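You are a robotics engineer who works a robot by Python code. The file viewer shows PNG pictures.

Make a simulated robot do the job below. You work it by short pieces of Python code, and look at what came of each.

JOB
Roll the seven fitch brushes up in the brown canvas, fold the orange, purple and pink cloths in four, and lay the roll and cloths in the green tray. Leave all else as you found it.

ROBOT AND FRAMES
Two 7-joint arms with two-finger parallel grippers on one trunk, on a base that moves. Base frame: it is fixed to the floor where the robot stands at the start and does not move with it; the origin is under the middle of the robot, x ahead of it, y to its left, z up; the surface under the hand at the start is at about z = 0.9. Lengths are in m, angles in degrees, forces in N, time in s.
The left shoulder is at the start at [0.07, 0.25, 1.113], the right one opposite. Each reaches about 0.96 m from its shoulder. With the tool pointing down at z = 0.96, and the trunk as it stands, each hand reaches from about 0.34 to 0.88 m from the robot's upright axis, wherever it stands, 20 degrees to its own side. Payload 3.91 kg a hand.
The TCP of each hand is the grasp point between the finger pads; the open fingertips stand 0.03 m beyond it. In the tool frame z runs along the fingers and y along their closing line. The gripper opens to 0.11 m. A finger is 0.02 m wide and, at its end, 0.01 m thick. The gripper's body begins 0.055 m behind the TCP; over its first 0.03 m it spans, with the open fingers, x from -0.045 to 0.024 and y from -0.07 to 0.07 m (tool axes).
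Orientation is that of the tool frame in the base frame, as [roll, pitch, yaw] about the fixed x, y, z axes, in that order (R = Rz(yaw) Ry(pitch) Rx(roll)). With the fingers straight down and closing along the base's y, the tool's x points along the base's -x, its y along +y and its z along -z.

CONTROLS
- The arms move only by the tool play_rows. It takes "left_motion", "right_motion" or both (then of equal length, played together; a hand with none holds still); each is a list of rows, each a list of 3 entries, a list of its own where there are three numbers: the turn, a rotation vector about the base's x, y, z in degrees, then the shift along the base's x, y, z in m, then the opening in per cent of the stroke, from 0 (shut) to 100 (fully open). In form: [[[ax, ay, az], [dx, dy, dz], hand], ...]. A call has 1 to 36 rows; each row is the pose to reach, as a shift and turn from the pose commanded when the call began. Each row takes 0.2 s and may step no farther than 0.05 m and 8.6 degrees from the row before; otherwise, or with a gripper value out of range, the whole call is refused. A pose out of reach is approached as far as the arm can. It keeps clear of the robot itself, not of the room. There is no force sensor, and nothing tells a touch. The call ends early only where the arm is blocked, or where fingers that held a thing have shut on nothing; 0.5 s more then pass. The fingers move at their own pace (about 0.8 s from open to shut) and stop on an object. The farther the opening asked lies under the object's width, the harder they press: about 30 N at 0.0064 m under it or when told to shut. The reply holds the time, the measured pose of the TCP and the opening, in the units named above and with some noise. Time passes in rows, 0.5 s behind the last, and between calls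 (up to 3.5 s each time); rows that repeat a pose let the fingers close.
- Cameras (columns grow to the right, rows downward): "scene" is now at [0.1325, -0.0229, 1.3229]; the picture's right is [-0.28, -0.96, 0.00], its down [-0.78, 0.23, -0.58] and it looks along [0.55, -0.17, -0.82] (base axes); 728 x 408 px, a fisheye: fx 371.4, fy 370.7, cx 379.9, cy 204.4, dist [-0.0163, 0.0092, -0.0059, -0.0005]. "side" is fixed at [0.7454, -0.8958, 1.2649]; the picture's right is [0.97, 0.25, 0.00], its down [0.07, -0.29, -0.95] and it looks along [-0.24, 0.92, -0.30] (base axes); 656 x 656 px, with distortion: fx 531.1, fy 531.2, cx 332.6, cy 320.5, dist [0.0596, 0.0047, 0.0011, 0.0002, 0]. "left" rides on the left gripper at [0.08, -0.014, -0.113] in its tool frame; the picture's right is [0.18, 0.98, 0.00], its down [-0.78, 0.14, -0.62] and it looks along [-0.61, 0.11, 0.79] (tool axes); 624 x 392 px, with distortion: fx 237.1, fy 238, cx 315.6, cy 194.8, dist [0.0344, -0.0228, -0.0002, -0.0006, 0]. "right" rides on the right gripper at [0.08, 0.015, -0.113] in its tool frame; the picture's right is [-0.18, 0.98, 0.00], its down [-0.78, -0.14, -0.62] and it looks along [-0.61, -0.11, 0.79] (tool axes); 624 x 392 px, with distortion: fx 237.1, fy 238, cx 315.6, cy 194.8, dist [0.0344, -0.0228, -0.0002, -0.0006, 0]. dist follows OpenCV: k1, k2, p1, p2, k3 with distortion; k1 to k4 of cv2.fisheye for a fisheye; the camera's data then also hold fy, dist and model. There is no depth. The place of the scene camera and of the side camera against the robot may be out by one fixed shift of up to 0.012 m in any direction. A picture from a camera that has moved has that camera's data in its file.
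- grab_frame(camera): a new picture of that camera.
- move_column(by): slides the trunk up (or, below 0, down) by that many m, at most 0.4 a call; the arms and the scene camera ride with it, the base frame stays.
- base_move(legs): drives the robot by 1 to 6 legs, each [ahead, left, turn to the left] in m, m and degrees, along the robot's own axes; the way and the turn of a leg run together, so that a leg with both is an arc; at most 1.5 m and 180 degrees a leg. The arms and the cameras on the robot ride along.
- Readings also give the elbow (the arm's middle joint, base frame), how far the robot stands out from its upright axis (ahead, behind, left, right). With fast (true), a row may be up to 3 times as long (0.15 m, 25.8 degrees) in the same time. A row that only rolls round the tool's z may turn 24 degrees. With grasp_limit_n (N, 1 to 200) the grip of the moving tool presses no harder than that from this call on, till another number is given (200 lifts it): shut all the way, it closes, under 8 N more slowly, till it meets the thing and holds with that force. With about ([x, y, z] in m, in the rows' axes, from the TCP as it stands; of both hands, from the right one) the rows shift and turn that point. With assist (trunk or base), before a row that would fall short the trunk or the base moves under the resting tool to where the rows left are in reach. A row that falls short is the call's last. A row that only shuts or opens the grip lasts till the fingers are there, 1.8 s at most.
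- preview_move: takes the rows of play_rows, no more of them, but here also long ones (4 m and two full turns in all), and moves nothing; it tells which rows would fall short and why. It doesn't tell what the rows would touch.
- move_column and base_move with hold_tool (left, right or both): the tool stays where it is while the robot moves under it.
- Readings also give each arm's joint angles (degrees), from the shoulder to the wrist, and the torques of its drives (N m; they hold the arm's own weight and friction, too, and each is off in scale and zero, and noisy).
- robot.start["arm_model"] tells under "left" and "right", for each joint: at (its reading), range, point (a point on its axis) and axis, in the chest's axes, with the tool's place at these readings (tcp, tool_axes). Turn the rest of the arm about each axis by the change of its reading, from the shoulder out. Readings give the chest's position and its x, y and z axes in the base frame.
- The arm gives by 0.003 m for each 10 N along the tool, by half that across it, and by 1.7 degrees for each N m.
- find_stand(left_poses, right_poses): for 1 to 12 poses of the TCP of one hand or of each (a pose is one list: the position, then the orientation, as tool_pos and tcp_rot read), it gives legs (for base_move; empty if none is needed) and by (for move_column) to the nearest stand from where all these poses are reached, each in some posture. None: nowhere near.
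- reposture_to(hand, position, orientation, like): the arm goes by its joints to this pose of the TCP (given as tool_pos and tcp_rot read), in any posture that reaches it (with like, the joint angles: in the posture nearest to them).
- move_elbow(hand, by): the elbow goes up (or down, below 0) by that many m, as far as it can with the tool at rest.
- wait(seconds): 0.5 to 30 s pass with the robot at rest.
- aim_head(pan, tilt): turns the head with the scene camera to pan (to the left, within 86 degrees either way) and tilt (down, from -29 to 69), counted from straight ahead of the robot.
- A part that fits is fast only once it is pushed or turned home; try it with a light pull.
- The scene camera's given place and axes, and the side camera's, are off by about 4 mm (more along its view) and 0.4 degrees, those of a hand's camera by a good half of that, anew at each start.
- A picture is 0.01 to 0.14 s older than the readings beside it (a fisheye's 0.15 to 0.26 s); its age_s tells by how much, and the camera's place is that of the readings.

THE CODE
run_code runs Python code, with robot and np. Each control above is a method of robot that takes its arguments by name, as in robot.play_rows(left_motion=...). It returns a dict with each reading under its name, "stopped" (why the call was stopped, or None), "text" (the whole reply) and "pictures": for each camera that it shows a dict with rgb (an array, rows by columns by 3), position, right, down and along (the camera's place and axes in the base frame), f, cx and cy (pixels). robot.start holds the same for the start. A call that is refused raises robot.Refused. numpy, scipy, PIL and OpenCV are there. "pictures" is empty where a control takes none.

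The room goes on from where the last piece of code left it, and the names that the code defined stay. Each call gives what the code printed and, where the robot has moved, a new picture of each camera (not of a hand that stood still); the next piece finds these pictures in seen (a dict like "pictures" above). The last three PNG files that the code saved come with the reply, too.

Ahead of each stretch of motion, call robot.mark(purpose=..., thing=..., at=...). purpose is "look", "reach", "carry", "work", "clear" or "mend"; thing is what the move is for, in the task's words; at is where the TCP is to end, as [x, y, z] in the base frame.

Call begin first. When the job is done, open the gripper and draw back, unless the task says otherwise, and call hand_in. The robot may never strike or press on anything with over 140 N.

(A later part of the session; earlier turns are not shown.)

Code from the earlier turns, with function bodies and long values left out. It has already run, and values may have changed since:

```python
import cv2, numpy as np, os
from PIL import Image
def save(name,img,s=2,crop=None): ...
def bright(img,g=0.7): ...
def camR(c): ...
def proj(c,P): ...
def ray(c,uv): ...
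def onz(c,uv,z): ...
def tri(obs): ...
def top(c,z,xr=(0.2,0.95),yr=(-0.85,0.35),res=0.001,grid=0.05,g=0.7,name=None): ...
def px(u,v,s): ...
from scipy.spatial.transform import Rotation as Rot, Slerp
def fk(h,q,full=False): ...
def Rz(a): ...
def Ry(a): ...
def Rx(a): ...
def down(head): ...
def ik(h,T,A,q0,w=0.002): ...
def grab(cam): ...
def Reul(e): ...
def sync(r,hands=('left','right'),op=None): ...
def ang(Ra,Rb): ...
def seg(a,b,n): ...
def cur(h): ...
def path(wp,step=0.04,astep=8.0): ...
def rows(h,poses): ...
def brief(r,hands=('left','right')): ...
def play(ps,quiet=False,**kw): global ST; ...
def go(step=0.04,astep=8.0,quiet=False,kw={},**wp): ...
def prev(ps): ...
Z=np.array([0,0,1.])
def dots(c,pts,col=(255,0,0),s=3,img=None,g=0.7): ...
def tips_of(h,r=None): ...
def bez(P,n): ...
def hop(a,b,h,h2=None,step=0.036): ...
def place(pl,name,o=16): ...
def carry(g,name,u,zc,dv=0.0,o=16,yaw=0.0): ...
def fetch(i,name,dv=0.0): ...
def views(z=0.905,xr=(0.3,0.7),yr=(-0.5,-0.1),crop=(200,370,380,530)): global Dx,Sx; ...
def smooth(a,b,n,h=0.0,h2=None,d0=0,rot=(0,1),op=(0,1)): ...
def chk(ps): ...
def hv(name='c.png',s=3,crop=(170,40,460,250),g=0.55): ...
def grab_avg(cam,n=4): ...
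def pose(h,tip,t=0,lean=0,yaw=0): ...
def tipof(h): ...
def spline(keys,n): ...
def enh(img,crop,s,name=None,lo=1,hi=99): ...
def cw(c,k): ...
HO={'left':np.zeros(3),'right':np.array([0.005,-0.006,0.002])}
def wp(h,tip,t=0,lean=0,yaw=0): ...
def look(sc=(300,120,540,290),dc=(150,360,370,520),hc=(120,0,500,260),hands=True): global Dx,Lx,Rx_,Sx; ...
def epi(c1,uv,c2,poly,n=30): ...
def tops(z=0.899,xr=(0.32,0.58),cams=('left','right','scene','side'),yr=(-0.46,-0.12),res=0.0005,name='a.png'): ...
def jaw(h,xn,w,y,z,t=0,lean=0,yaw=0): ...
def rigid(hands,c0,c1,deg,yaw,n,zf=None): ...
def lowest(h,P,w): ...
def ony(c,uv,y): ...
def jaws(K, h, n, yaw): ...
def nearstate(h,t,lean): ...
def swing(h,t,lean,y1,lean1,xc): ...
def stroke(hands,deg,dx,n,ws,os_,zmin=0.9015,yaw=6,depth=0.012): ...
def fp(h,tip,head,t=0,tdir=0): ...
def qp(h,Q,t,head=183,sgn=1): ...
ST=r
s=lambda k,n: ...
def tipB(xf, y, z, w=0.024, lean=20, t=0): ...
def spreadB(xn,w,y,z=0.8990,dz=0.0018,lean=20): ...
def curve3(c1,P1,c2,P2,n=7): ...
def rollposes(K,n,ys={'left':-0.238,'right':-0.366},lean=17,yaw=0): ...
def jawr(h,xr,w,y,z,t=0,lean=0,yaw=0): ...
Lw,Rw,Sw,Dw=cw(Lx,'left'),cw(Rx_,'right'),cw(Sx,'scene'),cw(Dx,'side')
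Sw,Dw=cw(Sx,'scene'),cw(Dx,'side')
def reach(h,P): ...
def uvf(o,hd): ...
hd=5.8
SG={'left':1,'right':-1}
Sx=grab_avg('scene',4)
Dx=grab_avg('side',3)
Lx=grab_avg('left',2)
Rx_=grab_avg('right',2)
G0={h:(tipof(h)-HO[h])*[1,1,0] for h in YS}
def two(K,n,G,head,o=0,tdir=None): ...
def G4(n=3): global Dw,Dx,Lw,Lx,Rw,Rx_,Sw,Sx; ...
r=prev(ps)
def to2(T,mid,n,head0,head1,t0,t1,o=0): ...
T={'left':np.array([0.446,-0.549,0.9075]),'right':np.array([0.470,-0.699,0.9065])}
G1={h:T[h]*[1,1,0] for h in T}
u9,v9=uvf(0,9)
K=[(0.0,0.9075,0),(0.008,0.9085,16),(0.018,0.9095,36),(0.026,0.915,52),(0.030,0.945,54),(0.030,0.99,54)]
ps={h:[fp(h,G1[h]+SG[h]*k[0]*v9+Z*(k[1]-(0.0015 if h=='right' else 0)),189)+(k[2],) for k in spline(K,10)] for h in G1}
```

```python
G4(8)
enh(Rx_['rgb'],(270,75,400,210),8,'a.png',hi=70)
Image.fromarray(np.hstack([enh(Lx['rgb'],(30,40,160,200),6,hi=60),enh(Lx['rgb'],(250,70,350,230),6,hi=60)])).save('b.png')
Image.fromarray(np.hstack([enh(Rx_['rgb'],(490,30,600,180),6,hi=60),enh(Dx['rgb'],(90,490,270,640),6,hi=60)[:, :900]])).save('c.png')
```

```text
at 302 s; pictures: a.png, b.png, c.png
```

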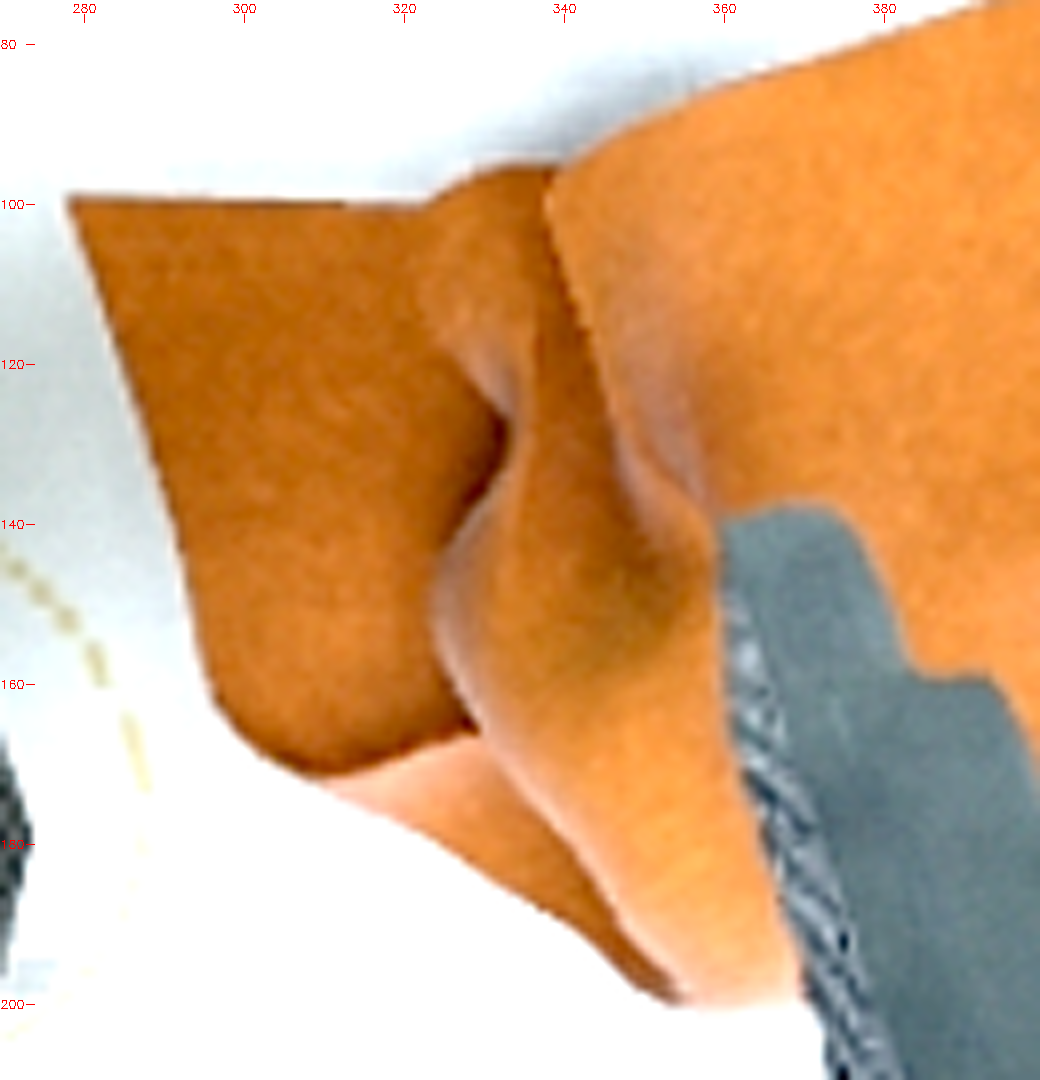

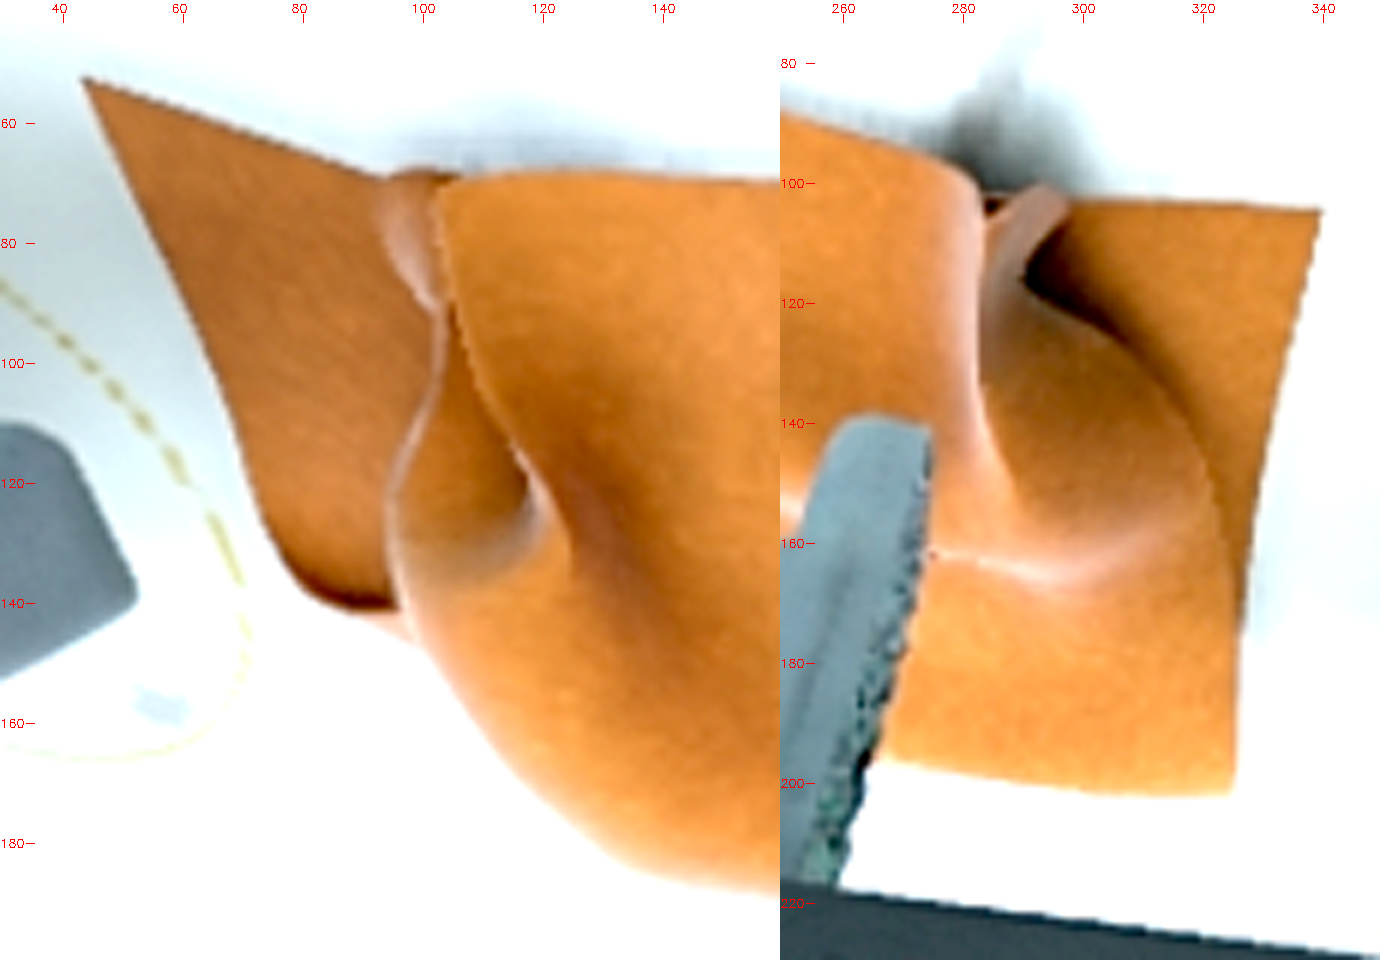

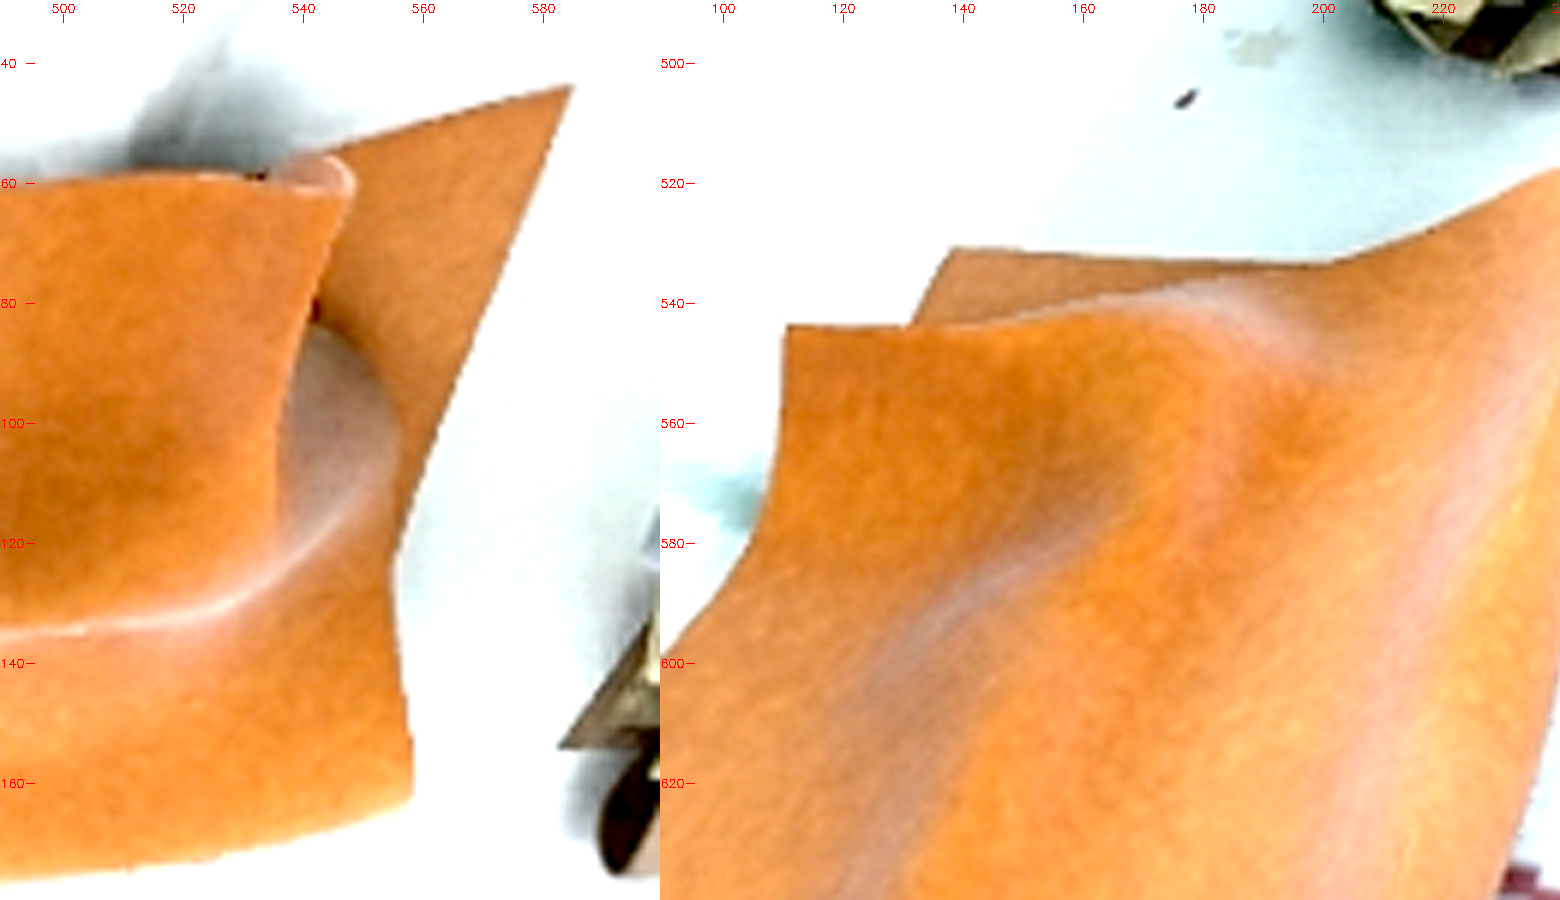

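```python
a=np.array([0.501,-0.623,0]); o0=64
p0=fp('right',a+Z*0.912,189.5)+(o0,)
B=smooth(cur('right'),p0,7,0.0,0.04,op=(0,0.8))+[fp('right',a+Z*z,189.5)+(o0,) for z in (0.902,0.8972,0.8972)]
# left hand goes on toward the purple cloth
pl=wp('left',[0.64,-0.25,1.04],0,0,25)+(62,)
A=smooth(cur('left'),pl,10,0.02,0.0)
ps={'left':A,'right':B}; chk(ps); r=prev(ps)
```

```text
left 10 max step 0.044 max turn 10.6
right 10 max step 0.026 max turn 0.1
every row is in reach
at 302 s; pictures: scene, side
```

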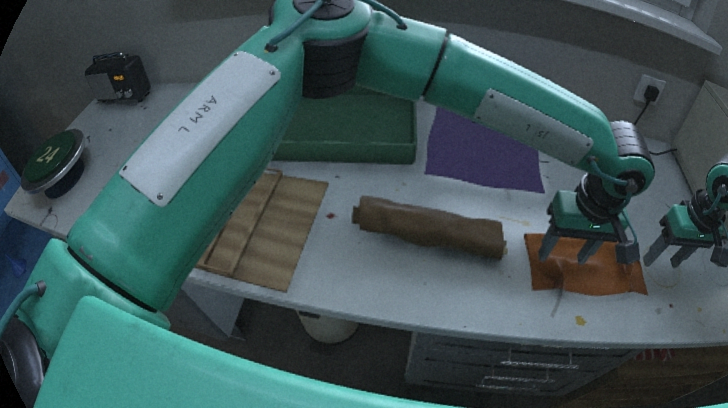

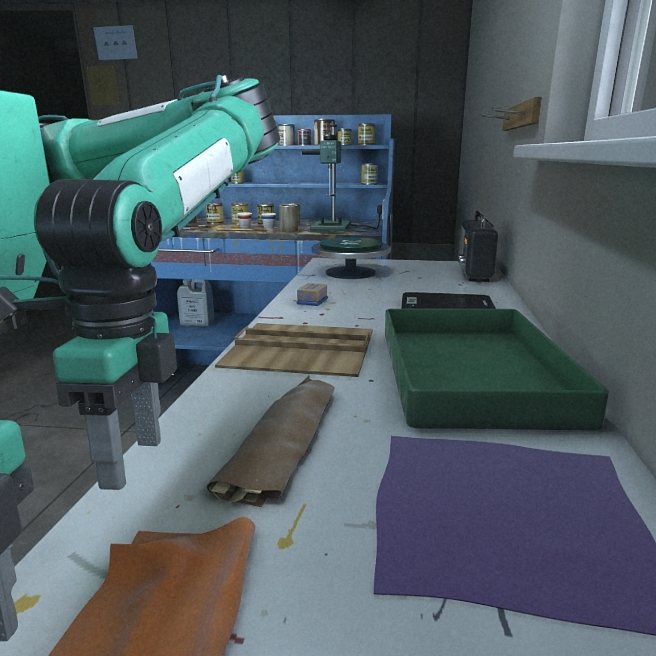

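```python
B=smooth(cur('right'),p0,8,0.0,0.04,d0=1,op=(0,0.8))+[fp('right',a+Z*z,189.5)+(o0,) for z in (0.902,0.8972,0.8972)]
B+=[fp('right',a+Z*(0.8972+0.0006*k/11),189.5)+(o0*(1-k/11),) for k in list(range(1,12))+[11]]
pl=wp('left',[0.66,-0.25,1.03],0,0,5)+(62,)
A=smooth(cur('left'),pl,12,0.02,0.0); A+=[A[-1]]*(len(B)-len(A))
ps={'left':A,'right':B}; chk(ps)
robot.mark(purpose='reach',thing='orange cloth (middle of the doubled strip)',at=B[-1][0].round(3).tolist())
play(ps)
if ST['right_opening']>0.001:
    B=[fp('right',a+Z*(0.8978+0.14*s(k,8))+v9*0.01*s(k,8),189.5)+(0,) for k in range(1,9)]
    robot.mark(purpose='work',thing='orange cloth (fold in four)',at=B[-1][0].round(3).tolist())
    play({'right':B})
G4(3)
enh(Sx['rgb'],(500,150,700,320),6,'a.png')
```

```text
left 23 max step 0.038 max turn 7.2
right 23 max step 0.026 max turn 0.1
left [ 0.6609 -0.2498  1.0602] [-179.9, 0.1, -85.1] open 0.0665 err [0.0009 0.0002 0.0002] aerr 0.2 q [103.0, 10.6, -112.1, 66.8, -70.4, 77.5, -38.8] tq [29.65, 1.21, 6.71, -2.37, 0.01, 0.06, -0.06]
right [ 0.5061 -0.6282  0.9311] [179.9, 0.3, -170.3] open 0.0031 err [0.0001 0.0008 0.0013] aerr 0.4 q [95.8, 60.6, -116.4, 112.3, -96.1, 68.9, -132.1] tq [14.52, -1.4, 8.11, 0.14, 0.2, 0.04, -0.05]
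right [ 0.5042 -0.6191  1.07  ] [179.8, 0.1, -170.4] open 0.0031 err [-0.0002  0.      0.0002] aerr 0.2 q [108.9, 62.3, -110.1, 115.7, -83.8, 83.0, -132.7] tq [15.92, -3.52, 9.48, -0.98, 0.2, -0.01, -0.11]
at 312 s; pictures: scene, right, left, side, a.png
```

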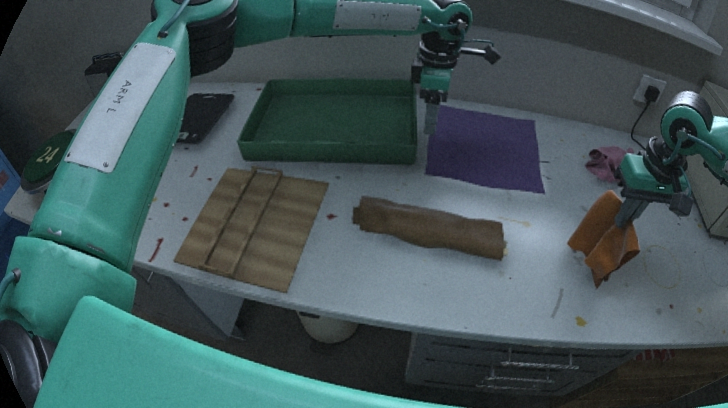

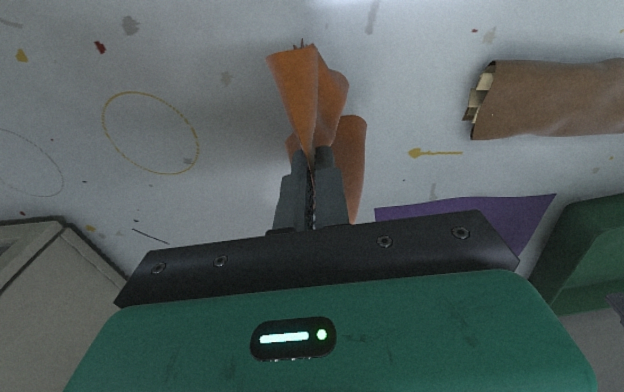

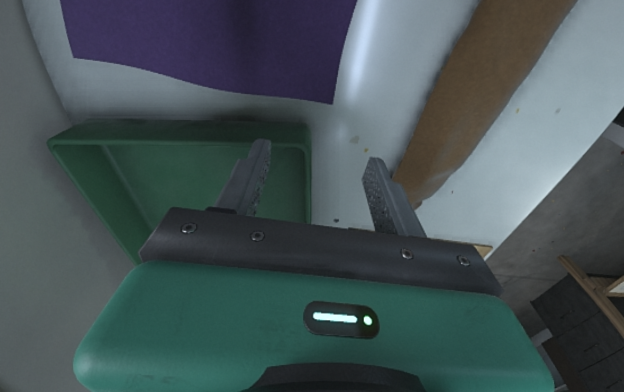

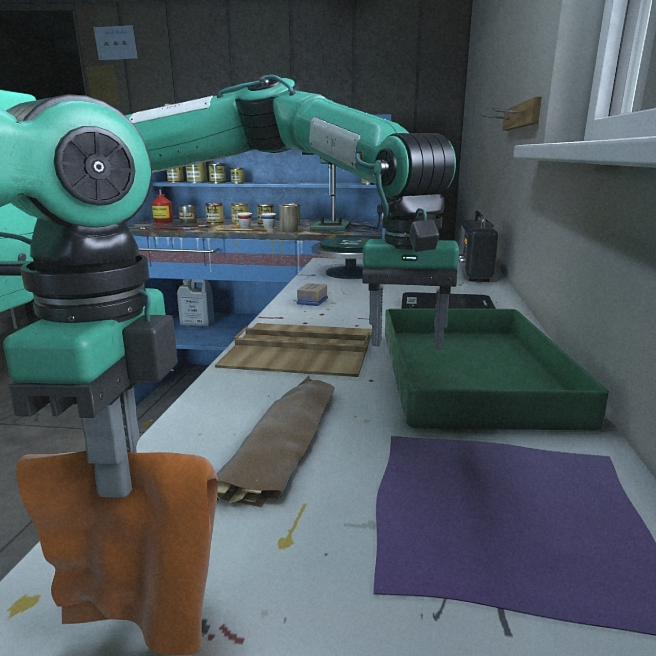

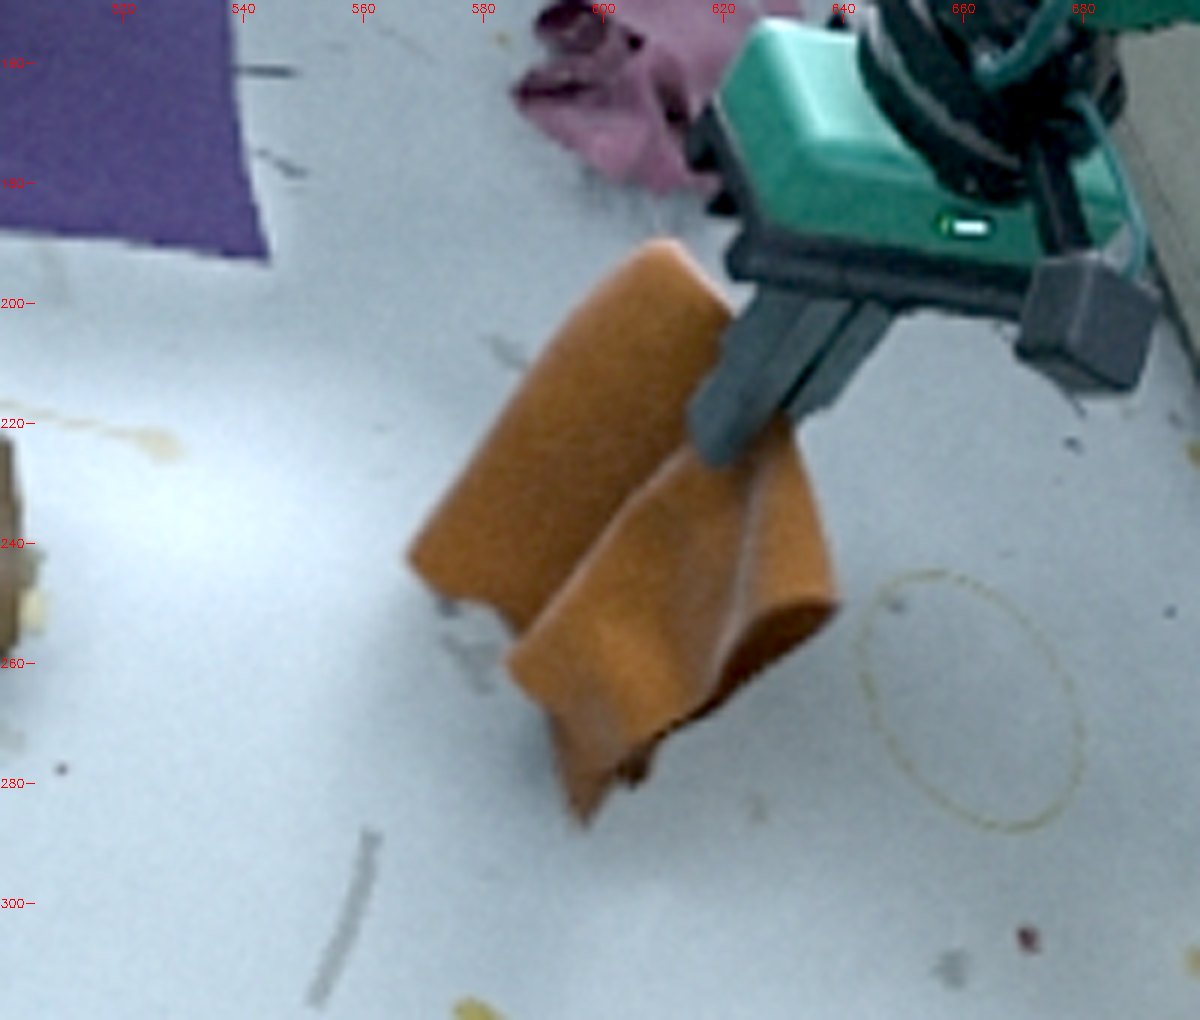

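```python
G4(8)
enh(Dx['rgb'],(0,430,240,656),5,'a.png',hi=70)
enh(Rx_['rgb'],(250,25,390,230),5.5,'b.png',hi=60)
enh(Sx['rgb'],(555,180,655,300),9,'c.png',hi=55)
print(tri([(Sw,(596.5,287)),(Rw,(314,44))]), tri([(Sw,(605,281)),(Rw,(301,40))]), tri([(Sw,(567,242)),(Rw,(360,117))]))
for uv in [(63,623),(53,590),(150,652),(195,652),(20,458),(210,460)]: print(uv,ony(Dw,uv,-0.625).round(3))
```

```text
(array([ 0.4428, -0.6159,  0.9243]), [0.0025, 0.0025]) (array([ 0.4401, -0.6237,  0.9485]), [0.0013, 0.0013]) (array([ 0.5201, -0.5596,  0.922 ]), [0.0081, 0.0081])
(63, 623) [ 0.442 -0.625  0.917]
(53, 590) [ 0.438 -0.625  0.946]
(150, 652) [ 0.515 -0.625  0.907]
(195, 652) [ 0.553 -0.625  0.917]
(20, 458) [ 0.429 -0.625  1.057]
(210, 460) [ 0.574 -0.625  1.076]
at 312 s; pictures: a.png, b.png, c.png
```

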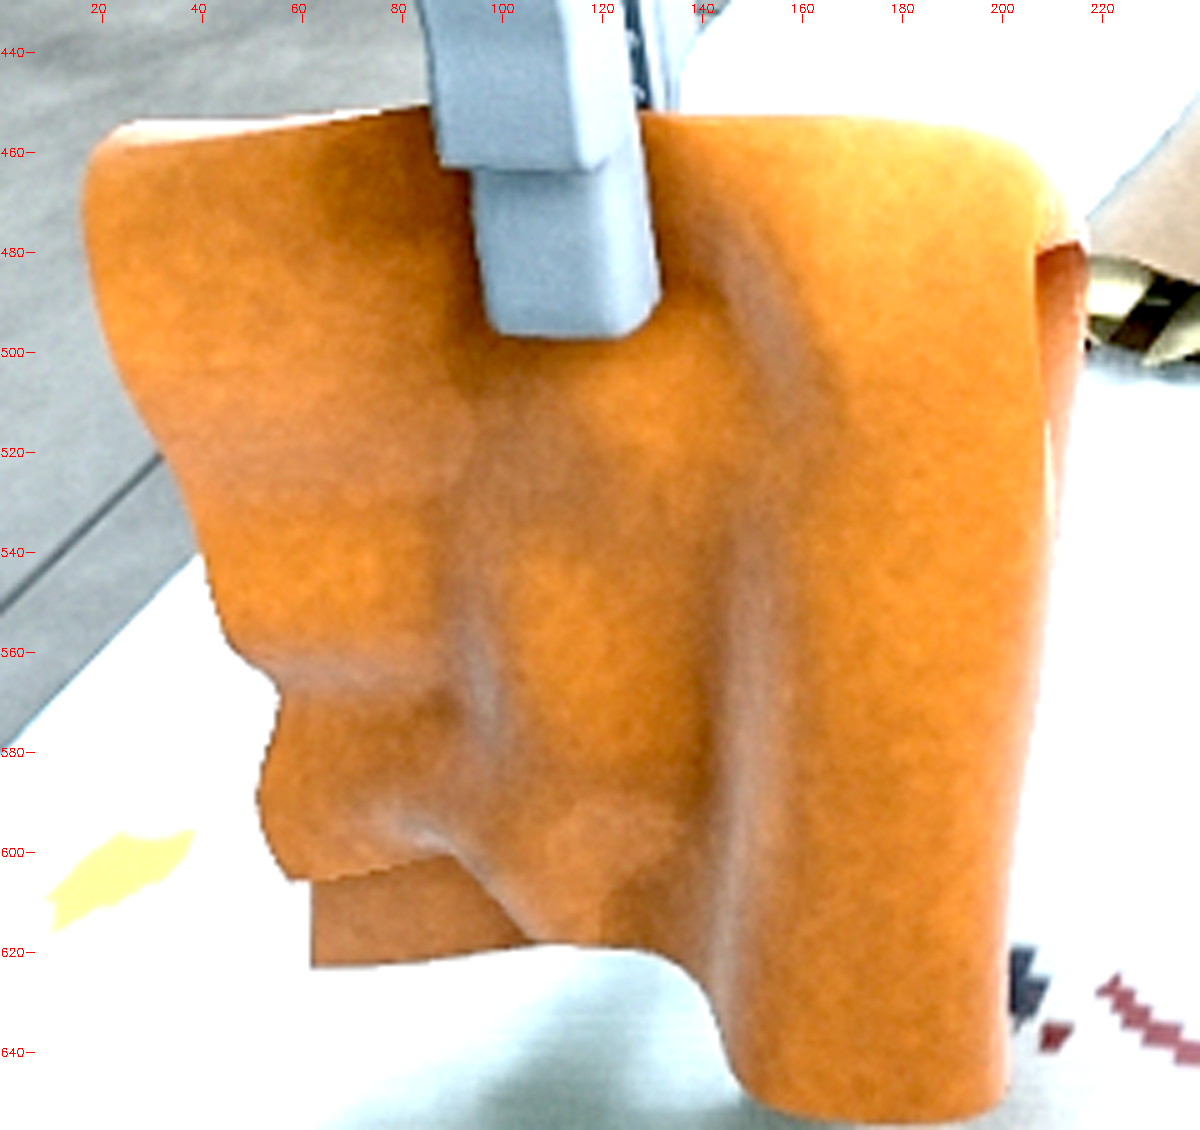

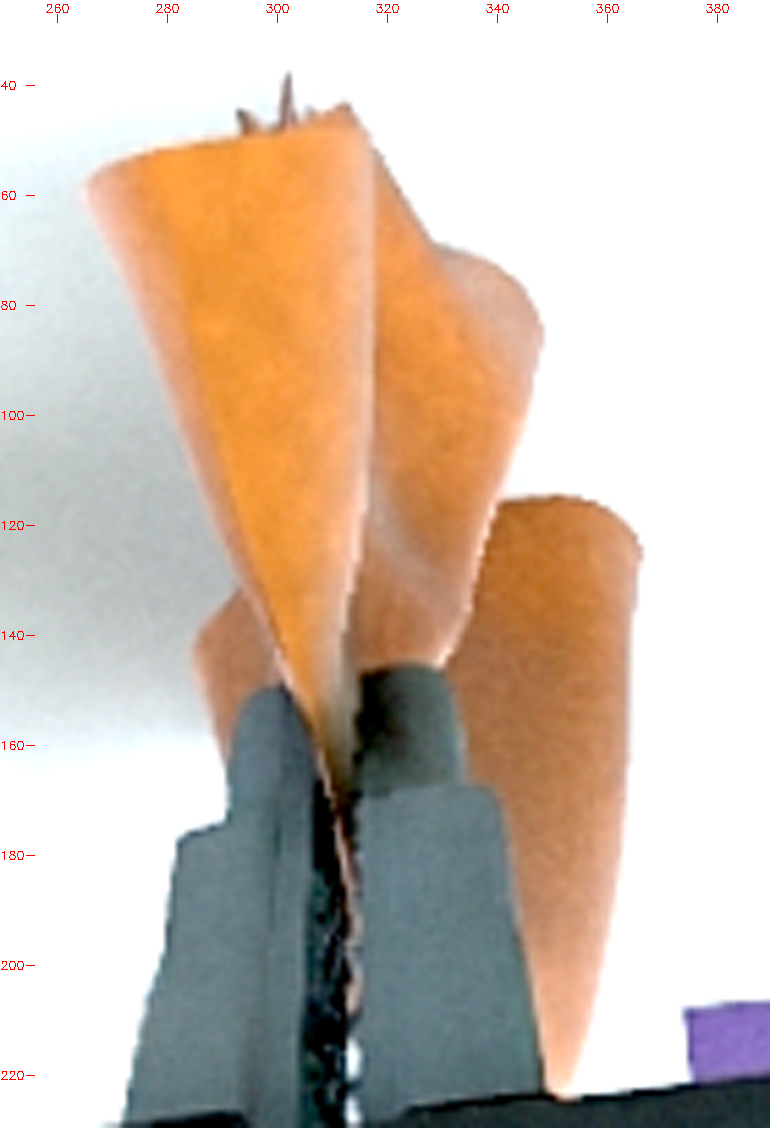

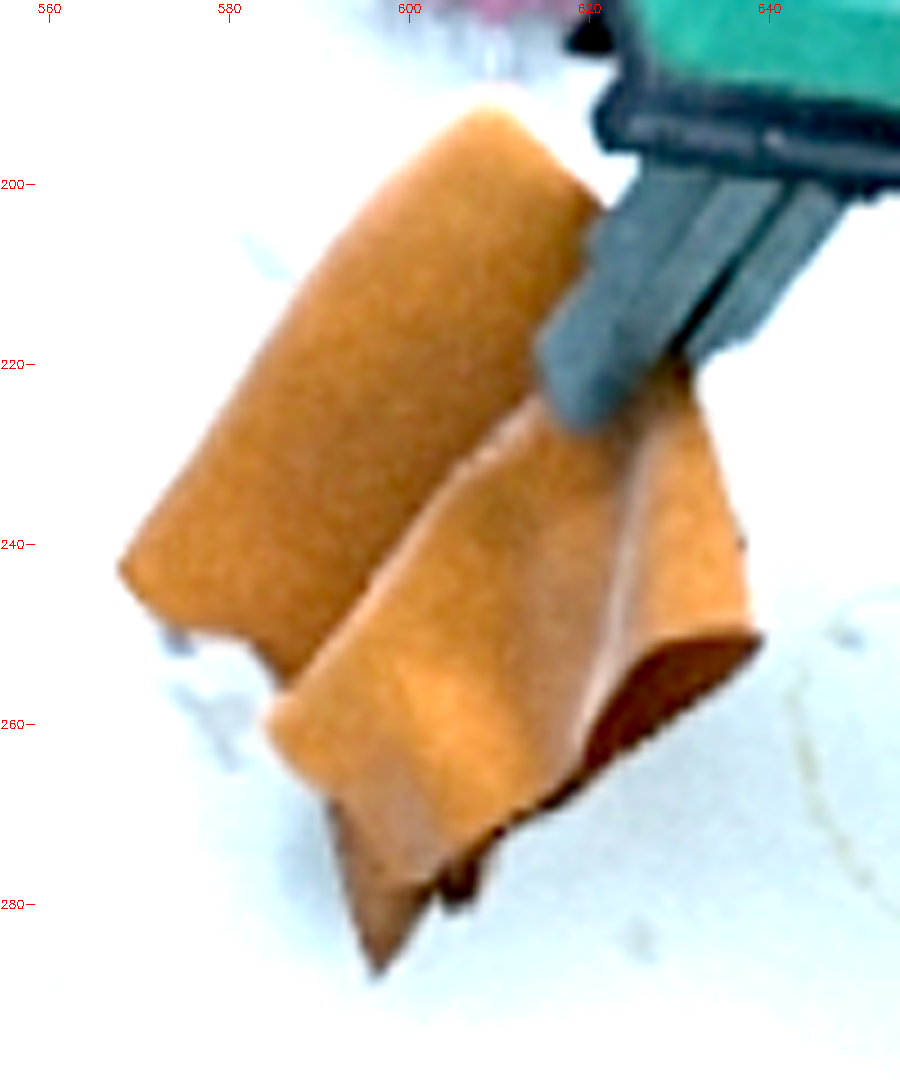

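```python
def laykeys(h,K,n,head,tdir):
    """K rows: x,y,z,tilt,open%"""
    return [fp(h,k[:3],head,k[3],tdir)+(max(0,k[4]),) for k in spline(K,n)]
t0=tipof('right')-HO['right']; print(t0)
K=[(t0[0],t0[1],t0[2],0,0),(0.455,-0.640,1.028,2,0),(0.435,-0.622,1.004,12,0),(0.428,-0.578,0.976,23,0),(0.423,-0.538,0.943,33,0),(0.419,-0.505,0.914,38,0)]
B=laykeys('right',K,13,189.5,9.5-90); chk({'right':B}); r=prev({'right':B}); print(lowest('right',B[-1],0.003))
if 'every row' in r['text']:
    robot.mark(purpose='work',thing='orange cloth (fold in four)',at=B[-1][0].round(3).tolist())
    play({'right':B})
G4(3); enh(Sx['rgb'],(480,200,660,330),6,'a.png')
```

```text
[ 0.4994 -0.6131  1.0378]
right 13 max step 0.026 max turn 4.6
every row is in reach
[0.9069, 0.9367]
right [ 0.4211 -0.4922  0.9402] [-142.3, 0.0, -170.5] open 0.0031 err [0.0001 0.0006 0.0006] aerr 0.3 q [95.0, 24.1, -120.9, 118.4, -99.6, 100.3, -88.6] tq [19.48, 0.48, 7.48, 1.32, 0.12, 0.56, -0.04]
at 316 s; pictures: scene, right, side, a.png
```

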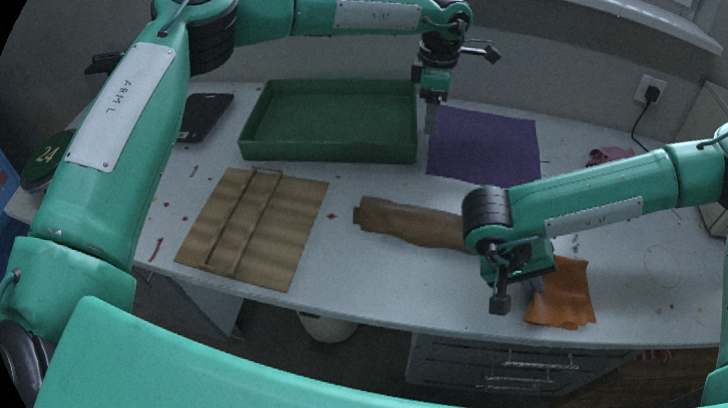

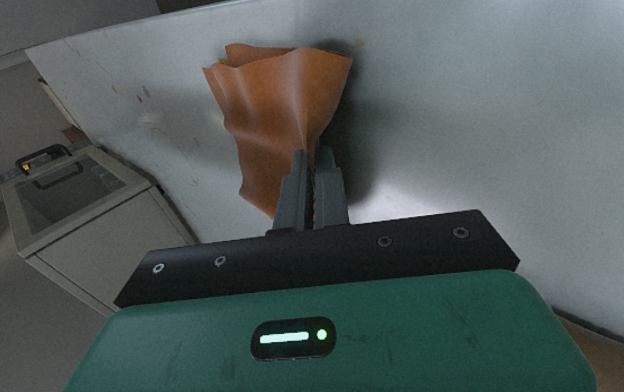

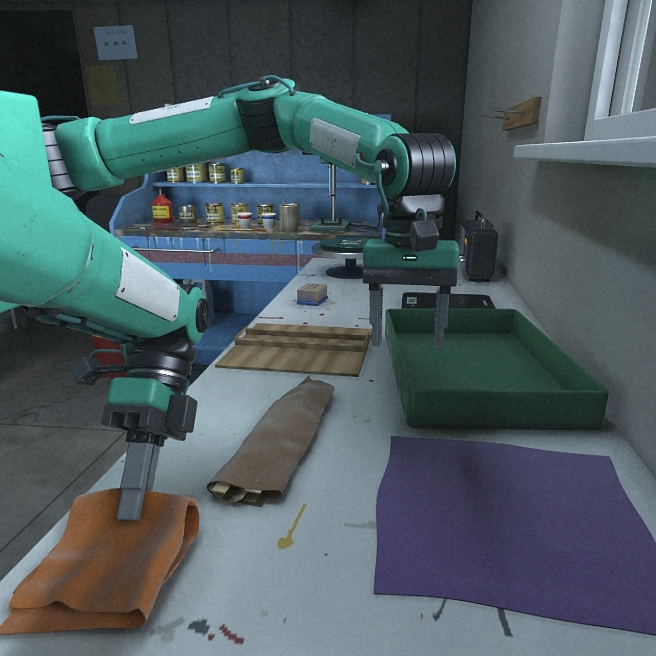

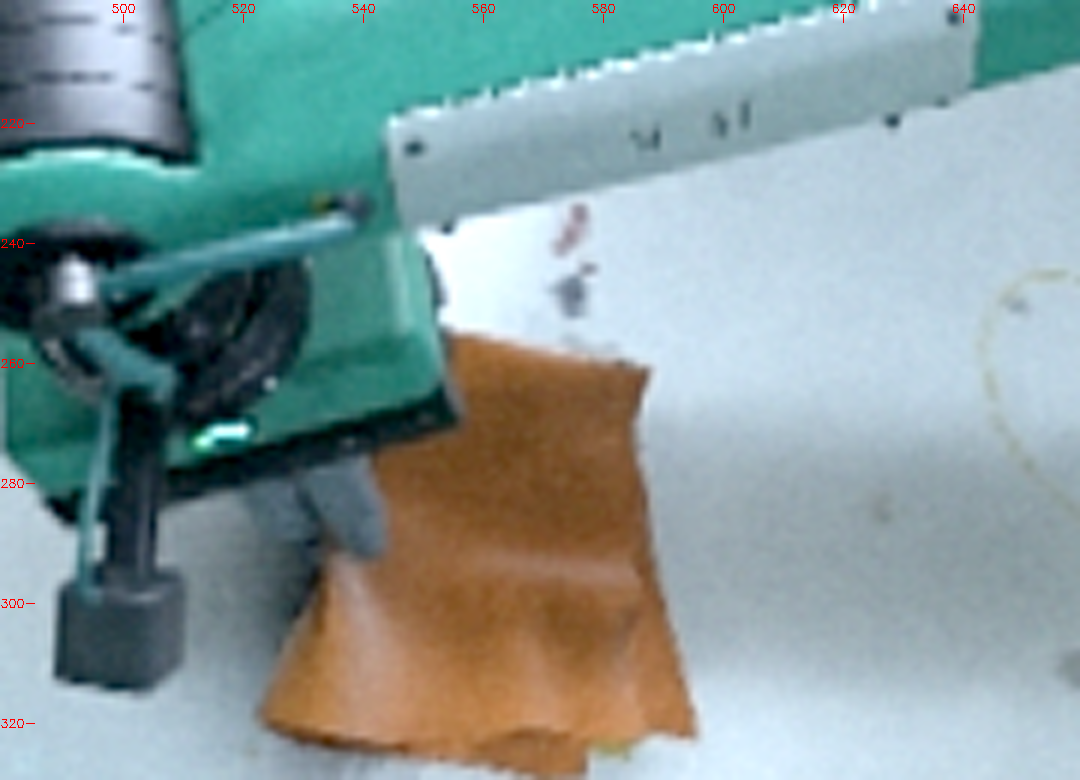

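```python
K=[(0.419,-0.505,0.914,38,0),(0.4185,-0.501,0.917,38,18),(0.416,-0.488,0.922,37,34),(0.414,-0.472,0.938,32,42),(0.425,-0.462,0.975,20,50),(0.48,-0.468,1.01,6,58),(0.55,-0.48,1.02,0,62)]
B=laykeys('right',K,13,189.5,9.5-90)
# turn the hand toward the purple pinch on the way
B=[(p,Rz(-40*np.clip((i-6)/6,0,1))@R,o) for i,(p,R,o) in enumerate(B)]
chk({'right':B}); print([lowest('right',P,P[2]*0.0011) for P in B[:7]])
robot.mark(purpose='clear',thing='orange cloth',at=B[-1][0].round(3).tolist())
try: play({'right':B})
except robot.Refused as e: print(e)
G4(3); tops(z=0.905,xr=(0.32,0.56),yr=(-0.68,-0.40),res=0.0005,cams=('right','scene','side'),name='a.png')
```

```text
right 13 max step 0.035 max turn 9.8
[[0.9061, 0.9378], [0.9049, 0.9394], [0.904, 0.9415], [0.9042, 0.945], [0.9074, 0.9516], [0.9153, 0.9641], [0.9276, 0.9823]]
row 8 steps farther than a row can; nothing moved
at 316 s; pictures: scene, side, a.png
```

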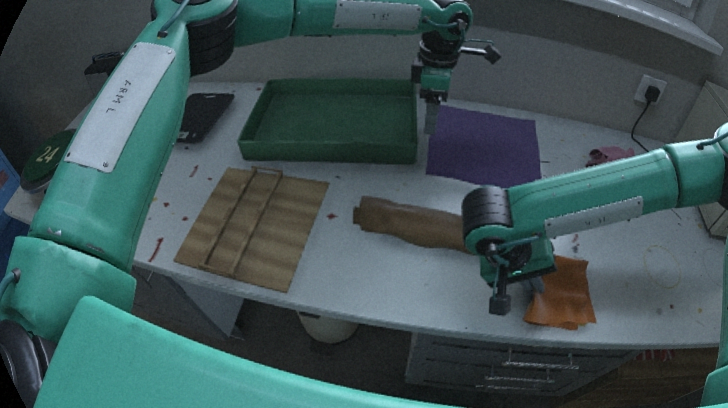

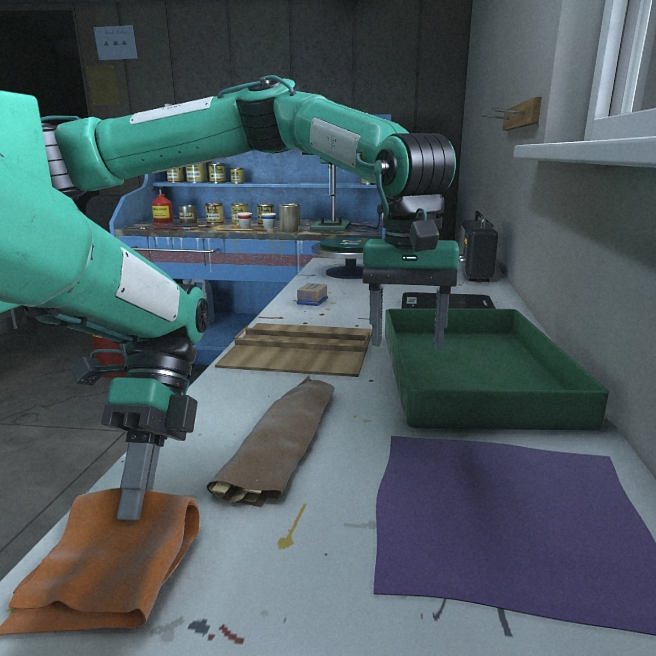

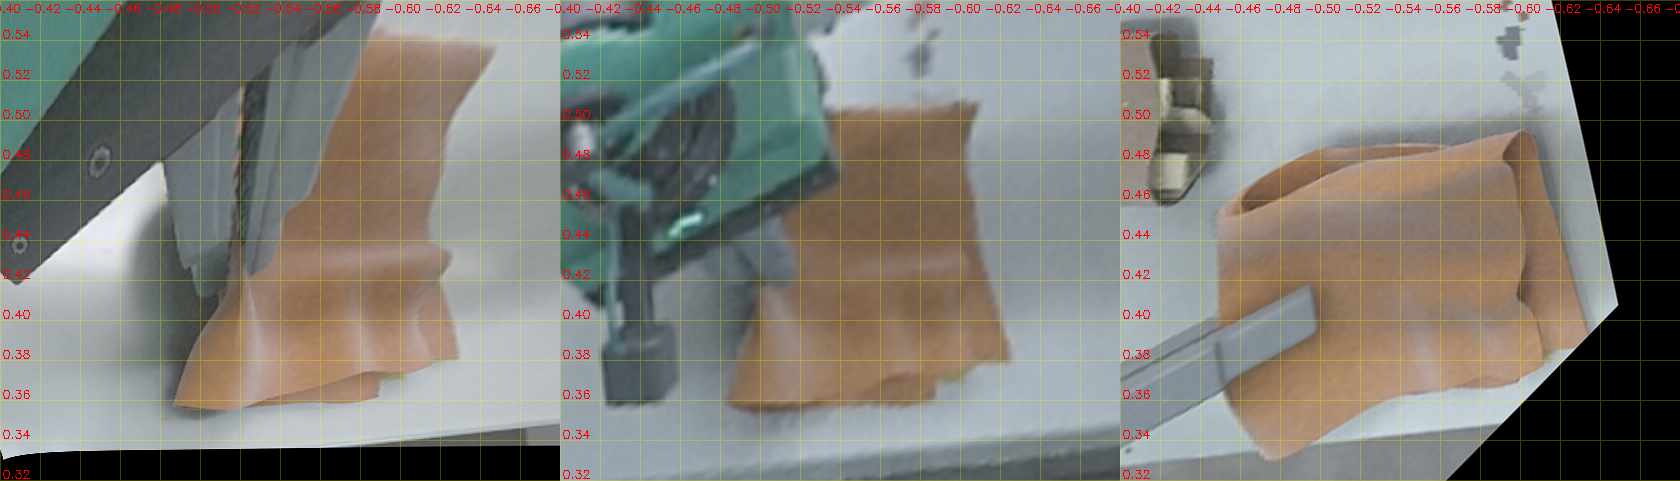

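```python
def fit(ps,step=0.045,astep=8.0):
    """resample pose paths (same timing for all hands) so that no row is too long"""
    hs=list(ps); N=len(ps[hs[0]]); L={h:[cur(h)]+list(ps[h]) for h in hs}
    w=[max([1.0]+[max(np.linalg.norm(L[h][i+1][0]-L[h][i][0])/step,ang(L[h][i+1][1],L[h][i][1])/astep) for h in hs]) for i in range(N)]
    c=np.r_[0,np.cumsum(w)]; M=int(np.ceil(c[-1]-1e-6))
    if M==N: return ps
    out={h:[] for h in hs}
    for t in np.interp(np.linspace(0,c[-1],M+1)[1:],c,np.arange(N+1)):
        i=min(int(t),N-1); f=t-i
        for h in hs:
            a_,b_=L[h][i],L[h][i+1]; rv=Rot.from_matrix(b_[1]@a_[1].T).as_rotvec()
            out[h].append((a_[0]+(b_[0]-a_[0])*f,Rot.from_rotvec(rv*f).as_matrix()@a_[1],a_[2]+(b_[2]-a_[2])*f))
    return out
ps=fit({'right':B}); chk(ps)
robot.mark(purpose='clear',thing='orange cloth',at=B[-1][0].round(3).tolist())
play(ps)
G4(3); tops(z=0.905,xr=(0.32,0.56),yr=(-0.68,-0.40),res=0.0005,cams=('right','scene','side'),name='a.png')
enh(Dx['rgb'],(0,470,240,656),5,'b.png',hi=70)
```

```text
right 14 max step 0.034 max turn 7.7
right [ 0.5546 -0.4858  1.0523] [179.8, -0.2, 149.6] open 0.0681 err [-0.0004  0.0002  0.0003] aerr 0.3 q [98.3, 42.4, -100.8, 104.3, -85.3, 83.2, -83.2] tq [20.18, -1.05, 10.11, -0.84, 0.04, -0.21, -0.07]
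at 320 s; pictures: scene, right, side, a.png, b.png
```

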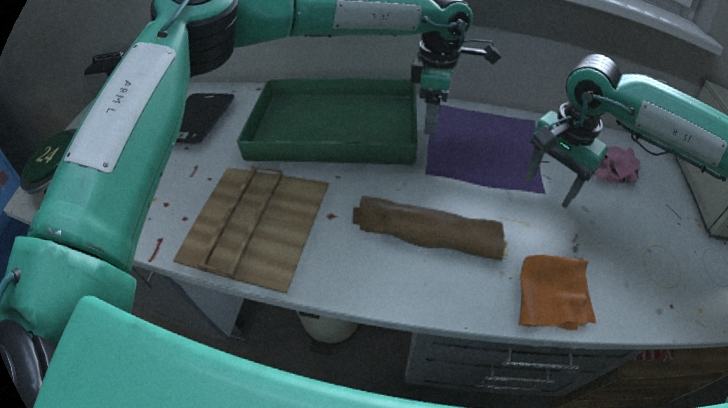

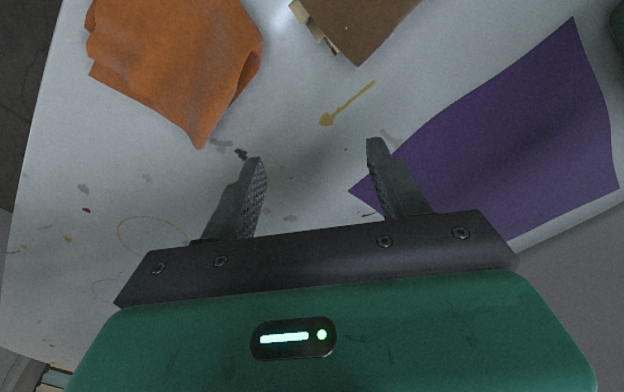

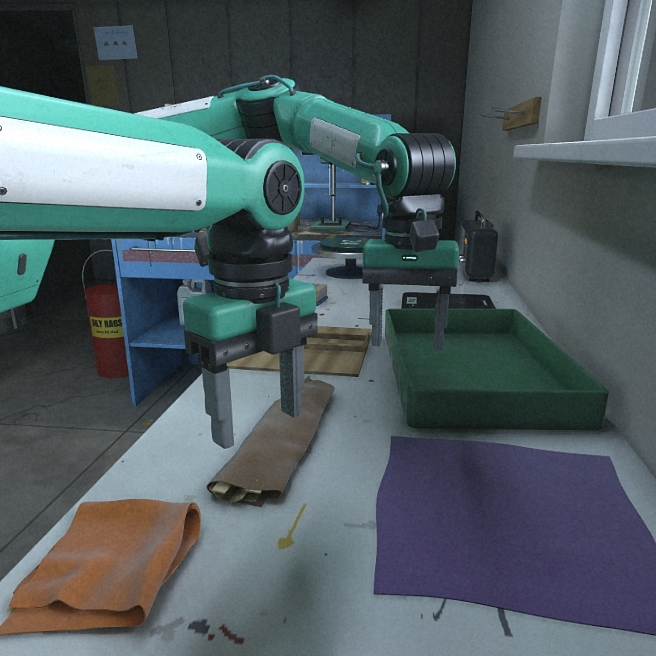

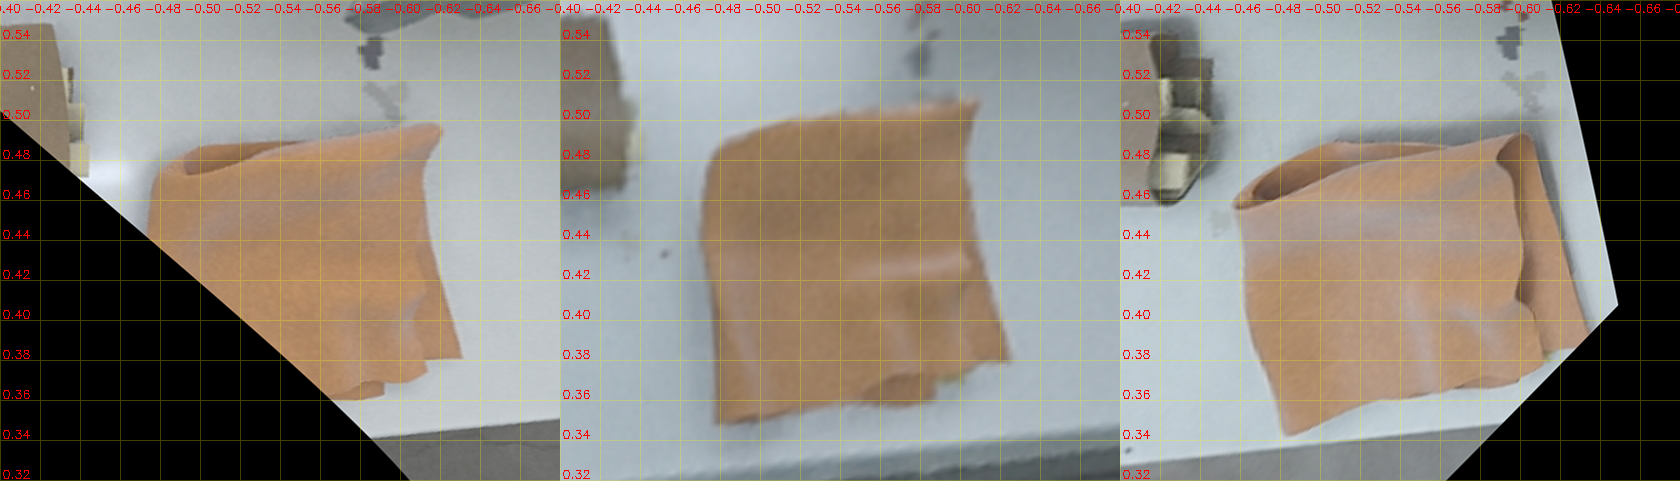

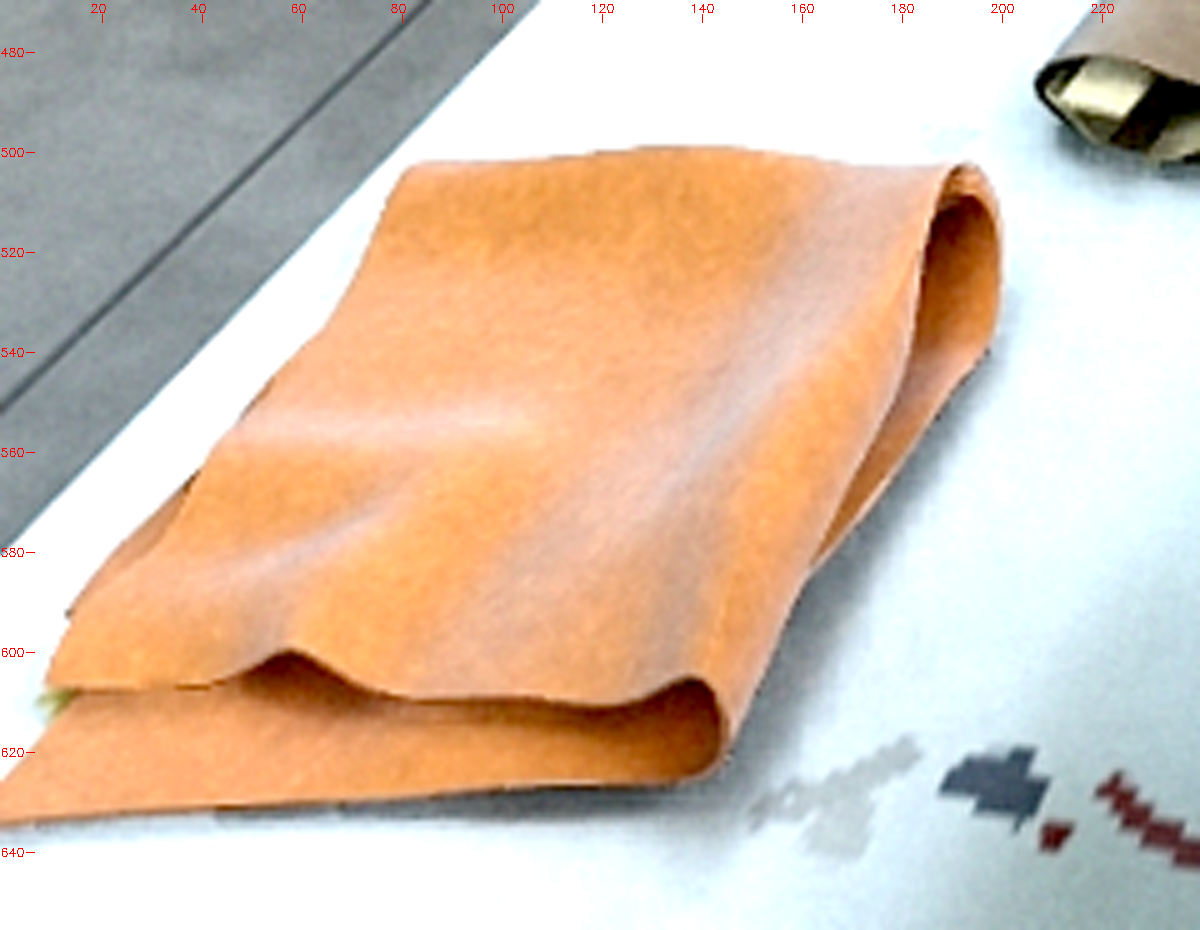

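```python
tops(z=0.899,xr=(0.60,0.98),yr=(-0.58,-0.18),res=0.0007,name='a.png')
for nm,c,uvs in (('S',Sw,[(425,174),(544,192),(437,105),(535,120)]),('R',Rw,[(573,16),(348,190),(620,189)]),('L',Lw,[(332,103),(74,57)]),('D',Dw,[(392,436),(374,594),(610,457)])):
    print(nm,[onz(c,uv,0.899).round(4)[:2].tolist() for uv in uvs])
hp=5.3
for h,p in(('left',[0.777,-0.257,0.896]),('right',[0.798,-0.491,0.896])):
    print(h,reach(h,wp(h,p,0,0,hp)+(62,))[:300])
```

```text
S [[0.6395, -0.2497], [0.6695, -0.5133], [0.9025, -0.2257], [0.9362, -0.4935]]
R [[0.6419, -0.2529], [0.6669, -0.5217], [0.915, -0.2316]]
L [[0.6415, -0.2518], [0.9056, -0.2268]]
D [[0.6434, -0.2551], [0.6663, -0.5245], [0.9122, -0.2346]]
left left hand would fall short: row 1 (row 1: the arm is stretched; short by 0.031 m and 0.0 degrees; no clear posture reaches the last pose from here; it does with the base 0.1 m ahead and 0.0 to the left; it does with the tool turned by [3.0, -30.0, 0.0] degrees about the base axes; with assist the ro
right every row is in reach
at 320 s; pictures: scene, side, a.png
```

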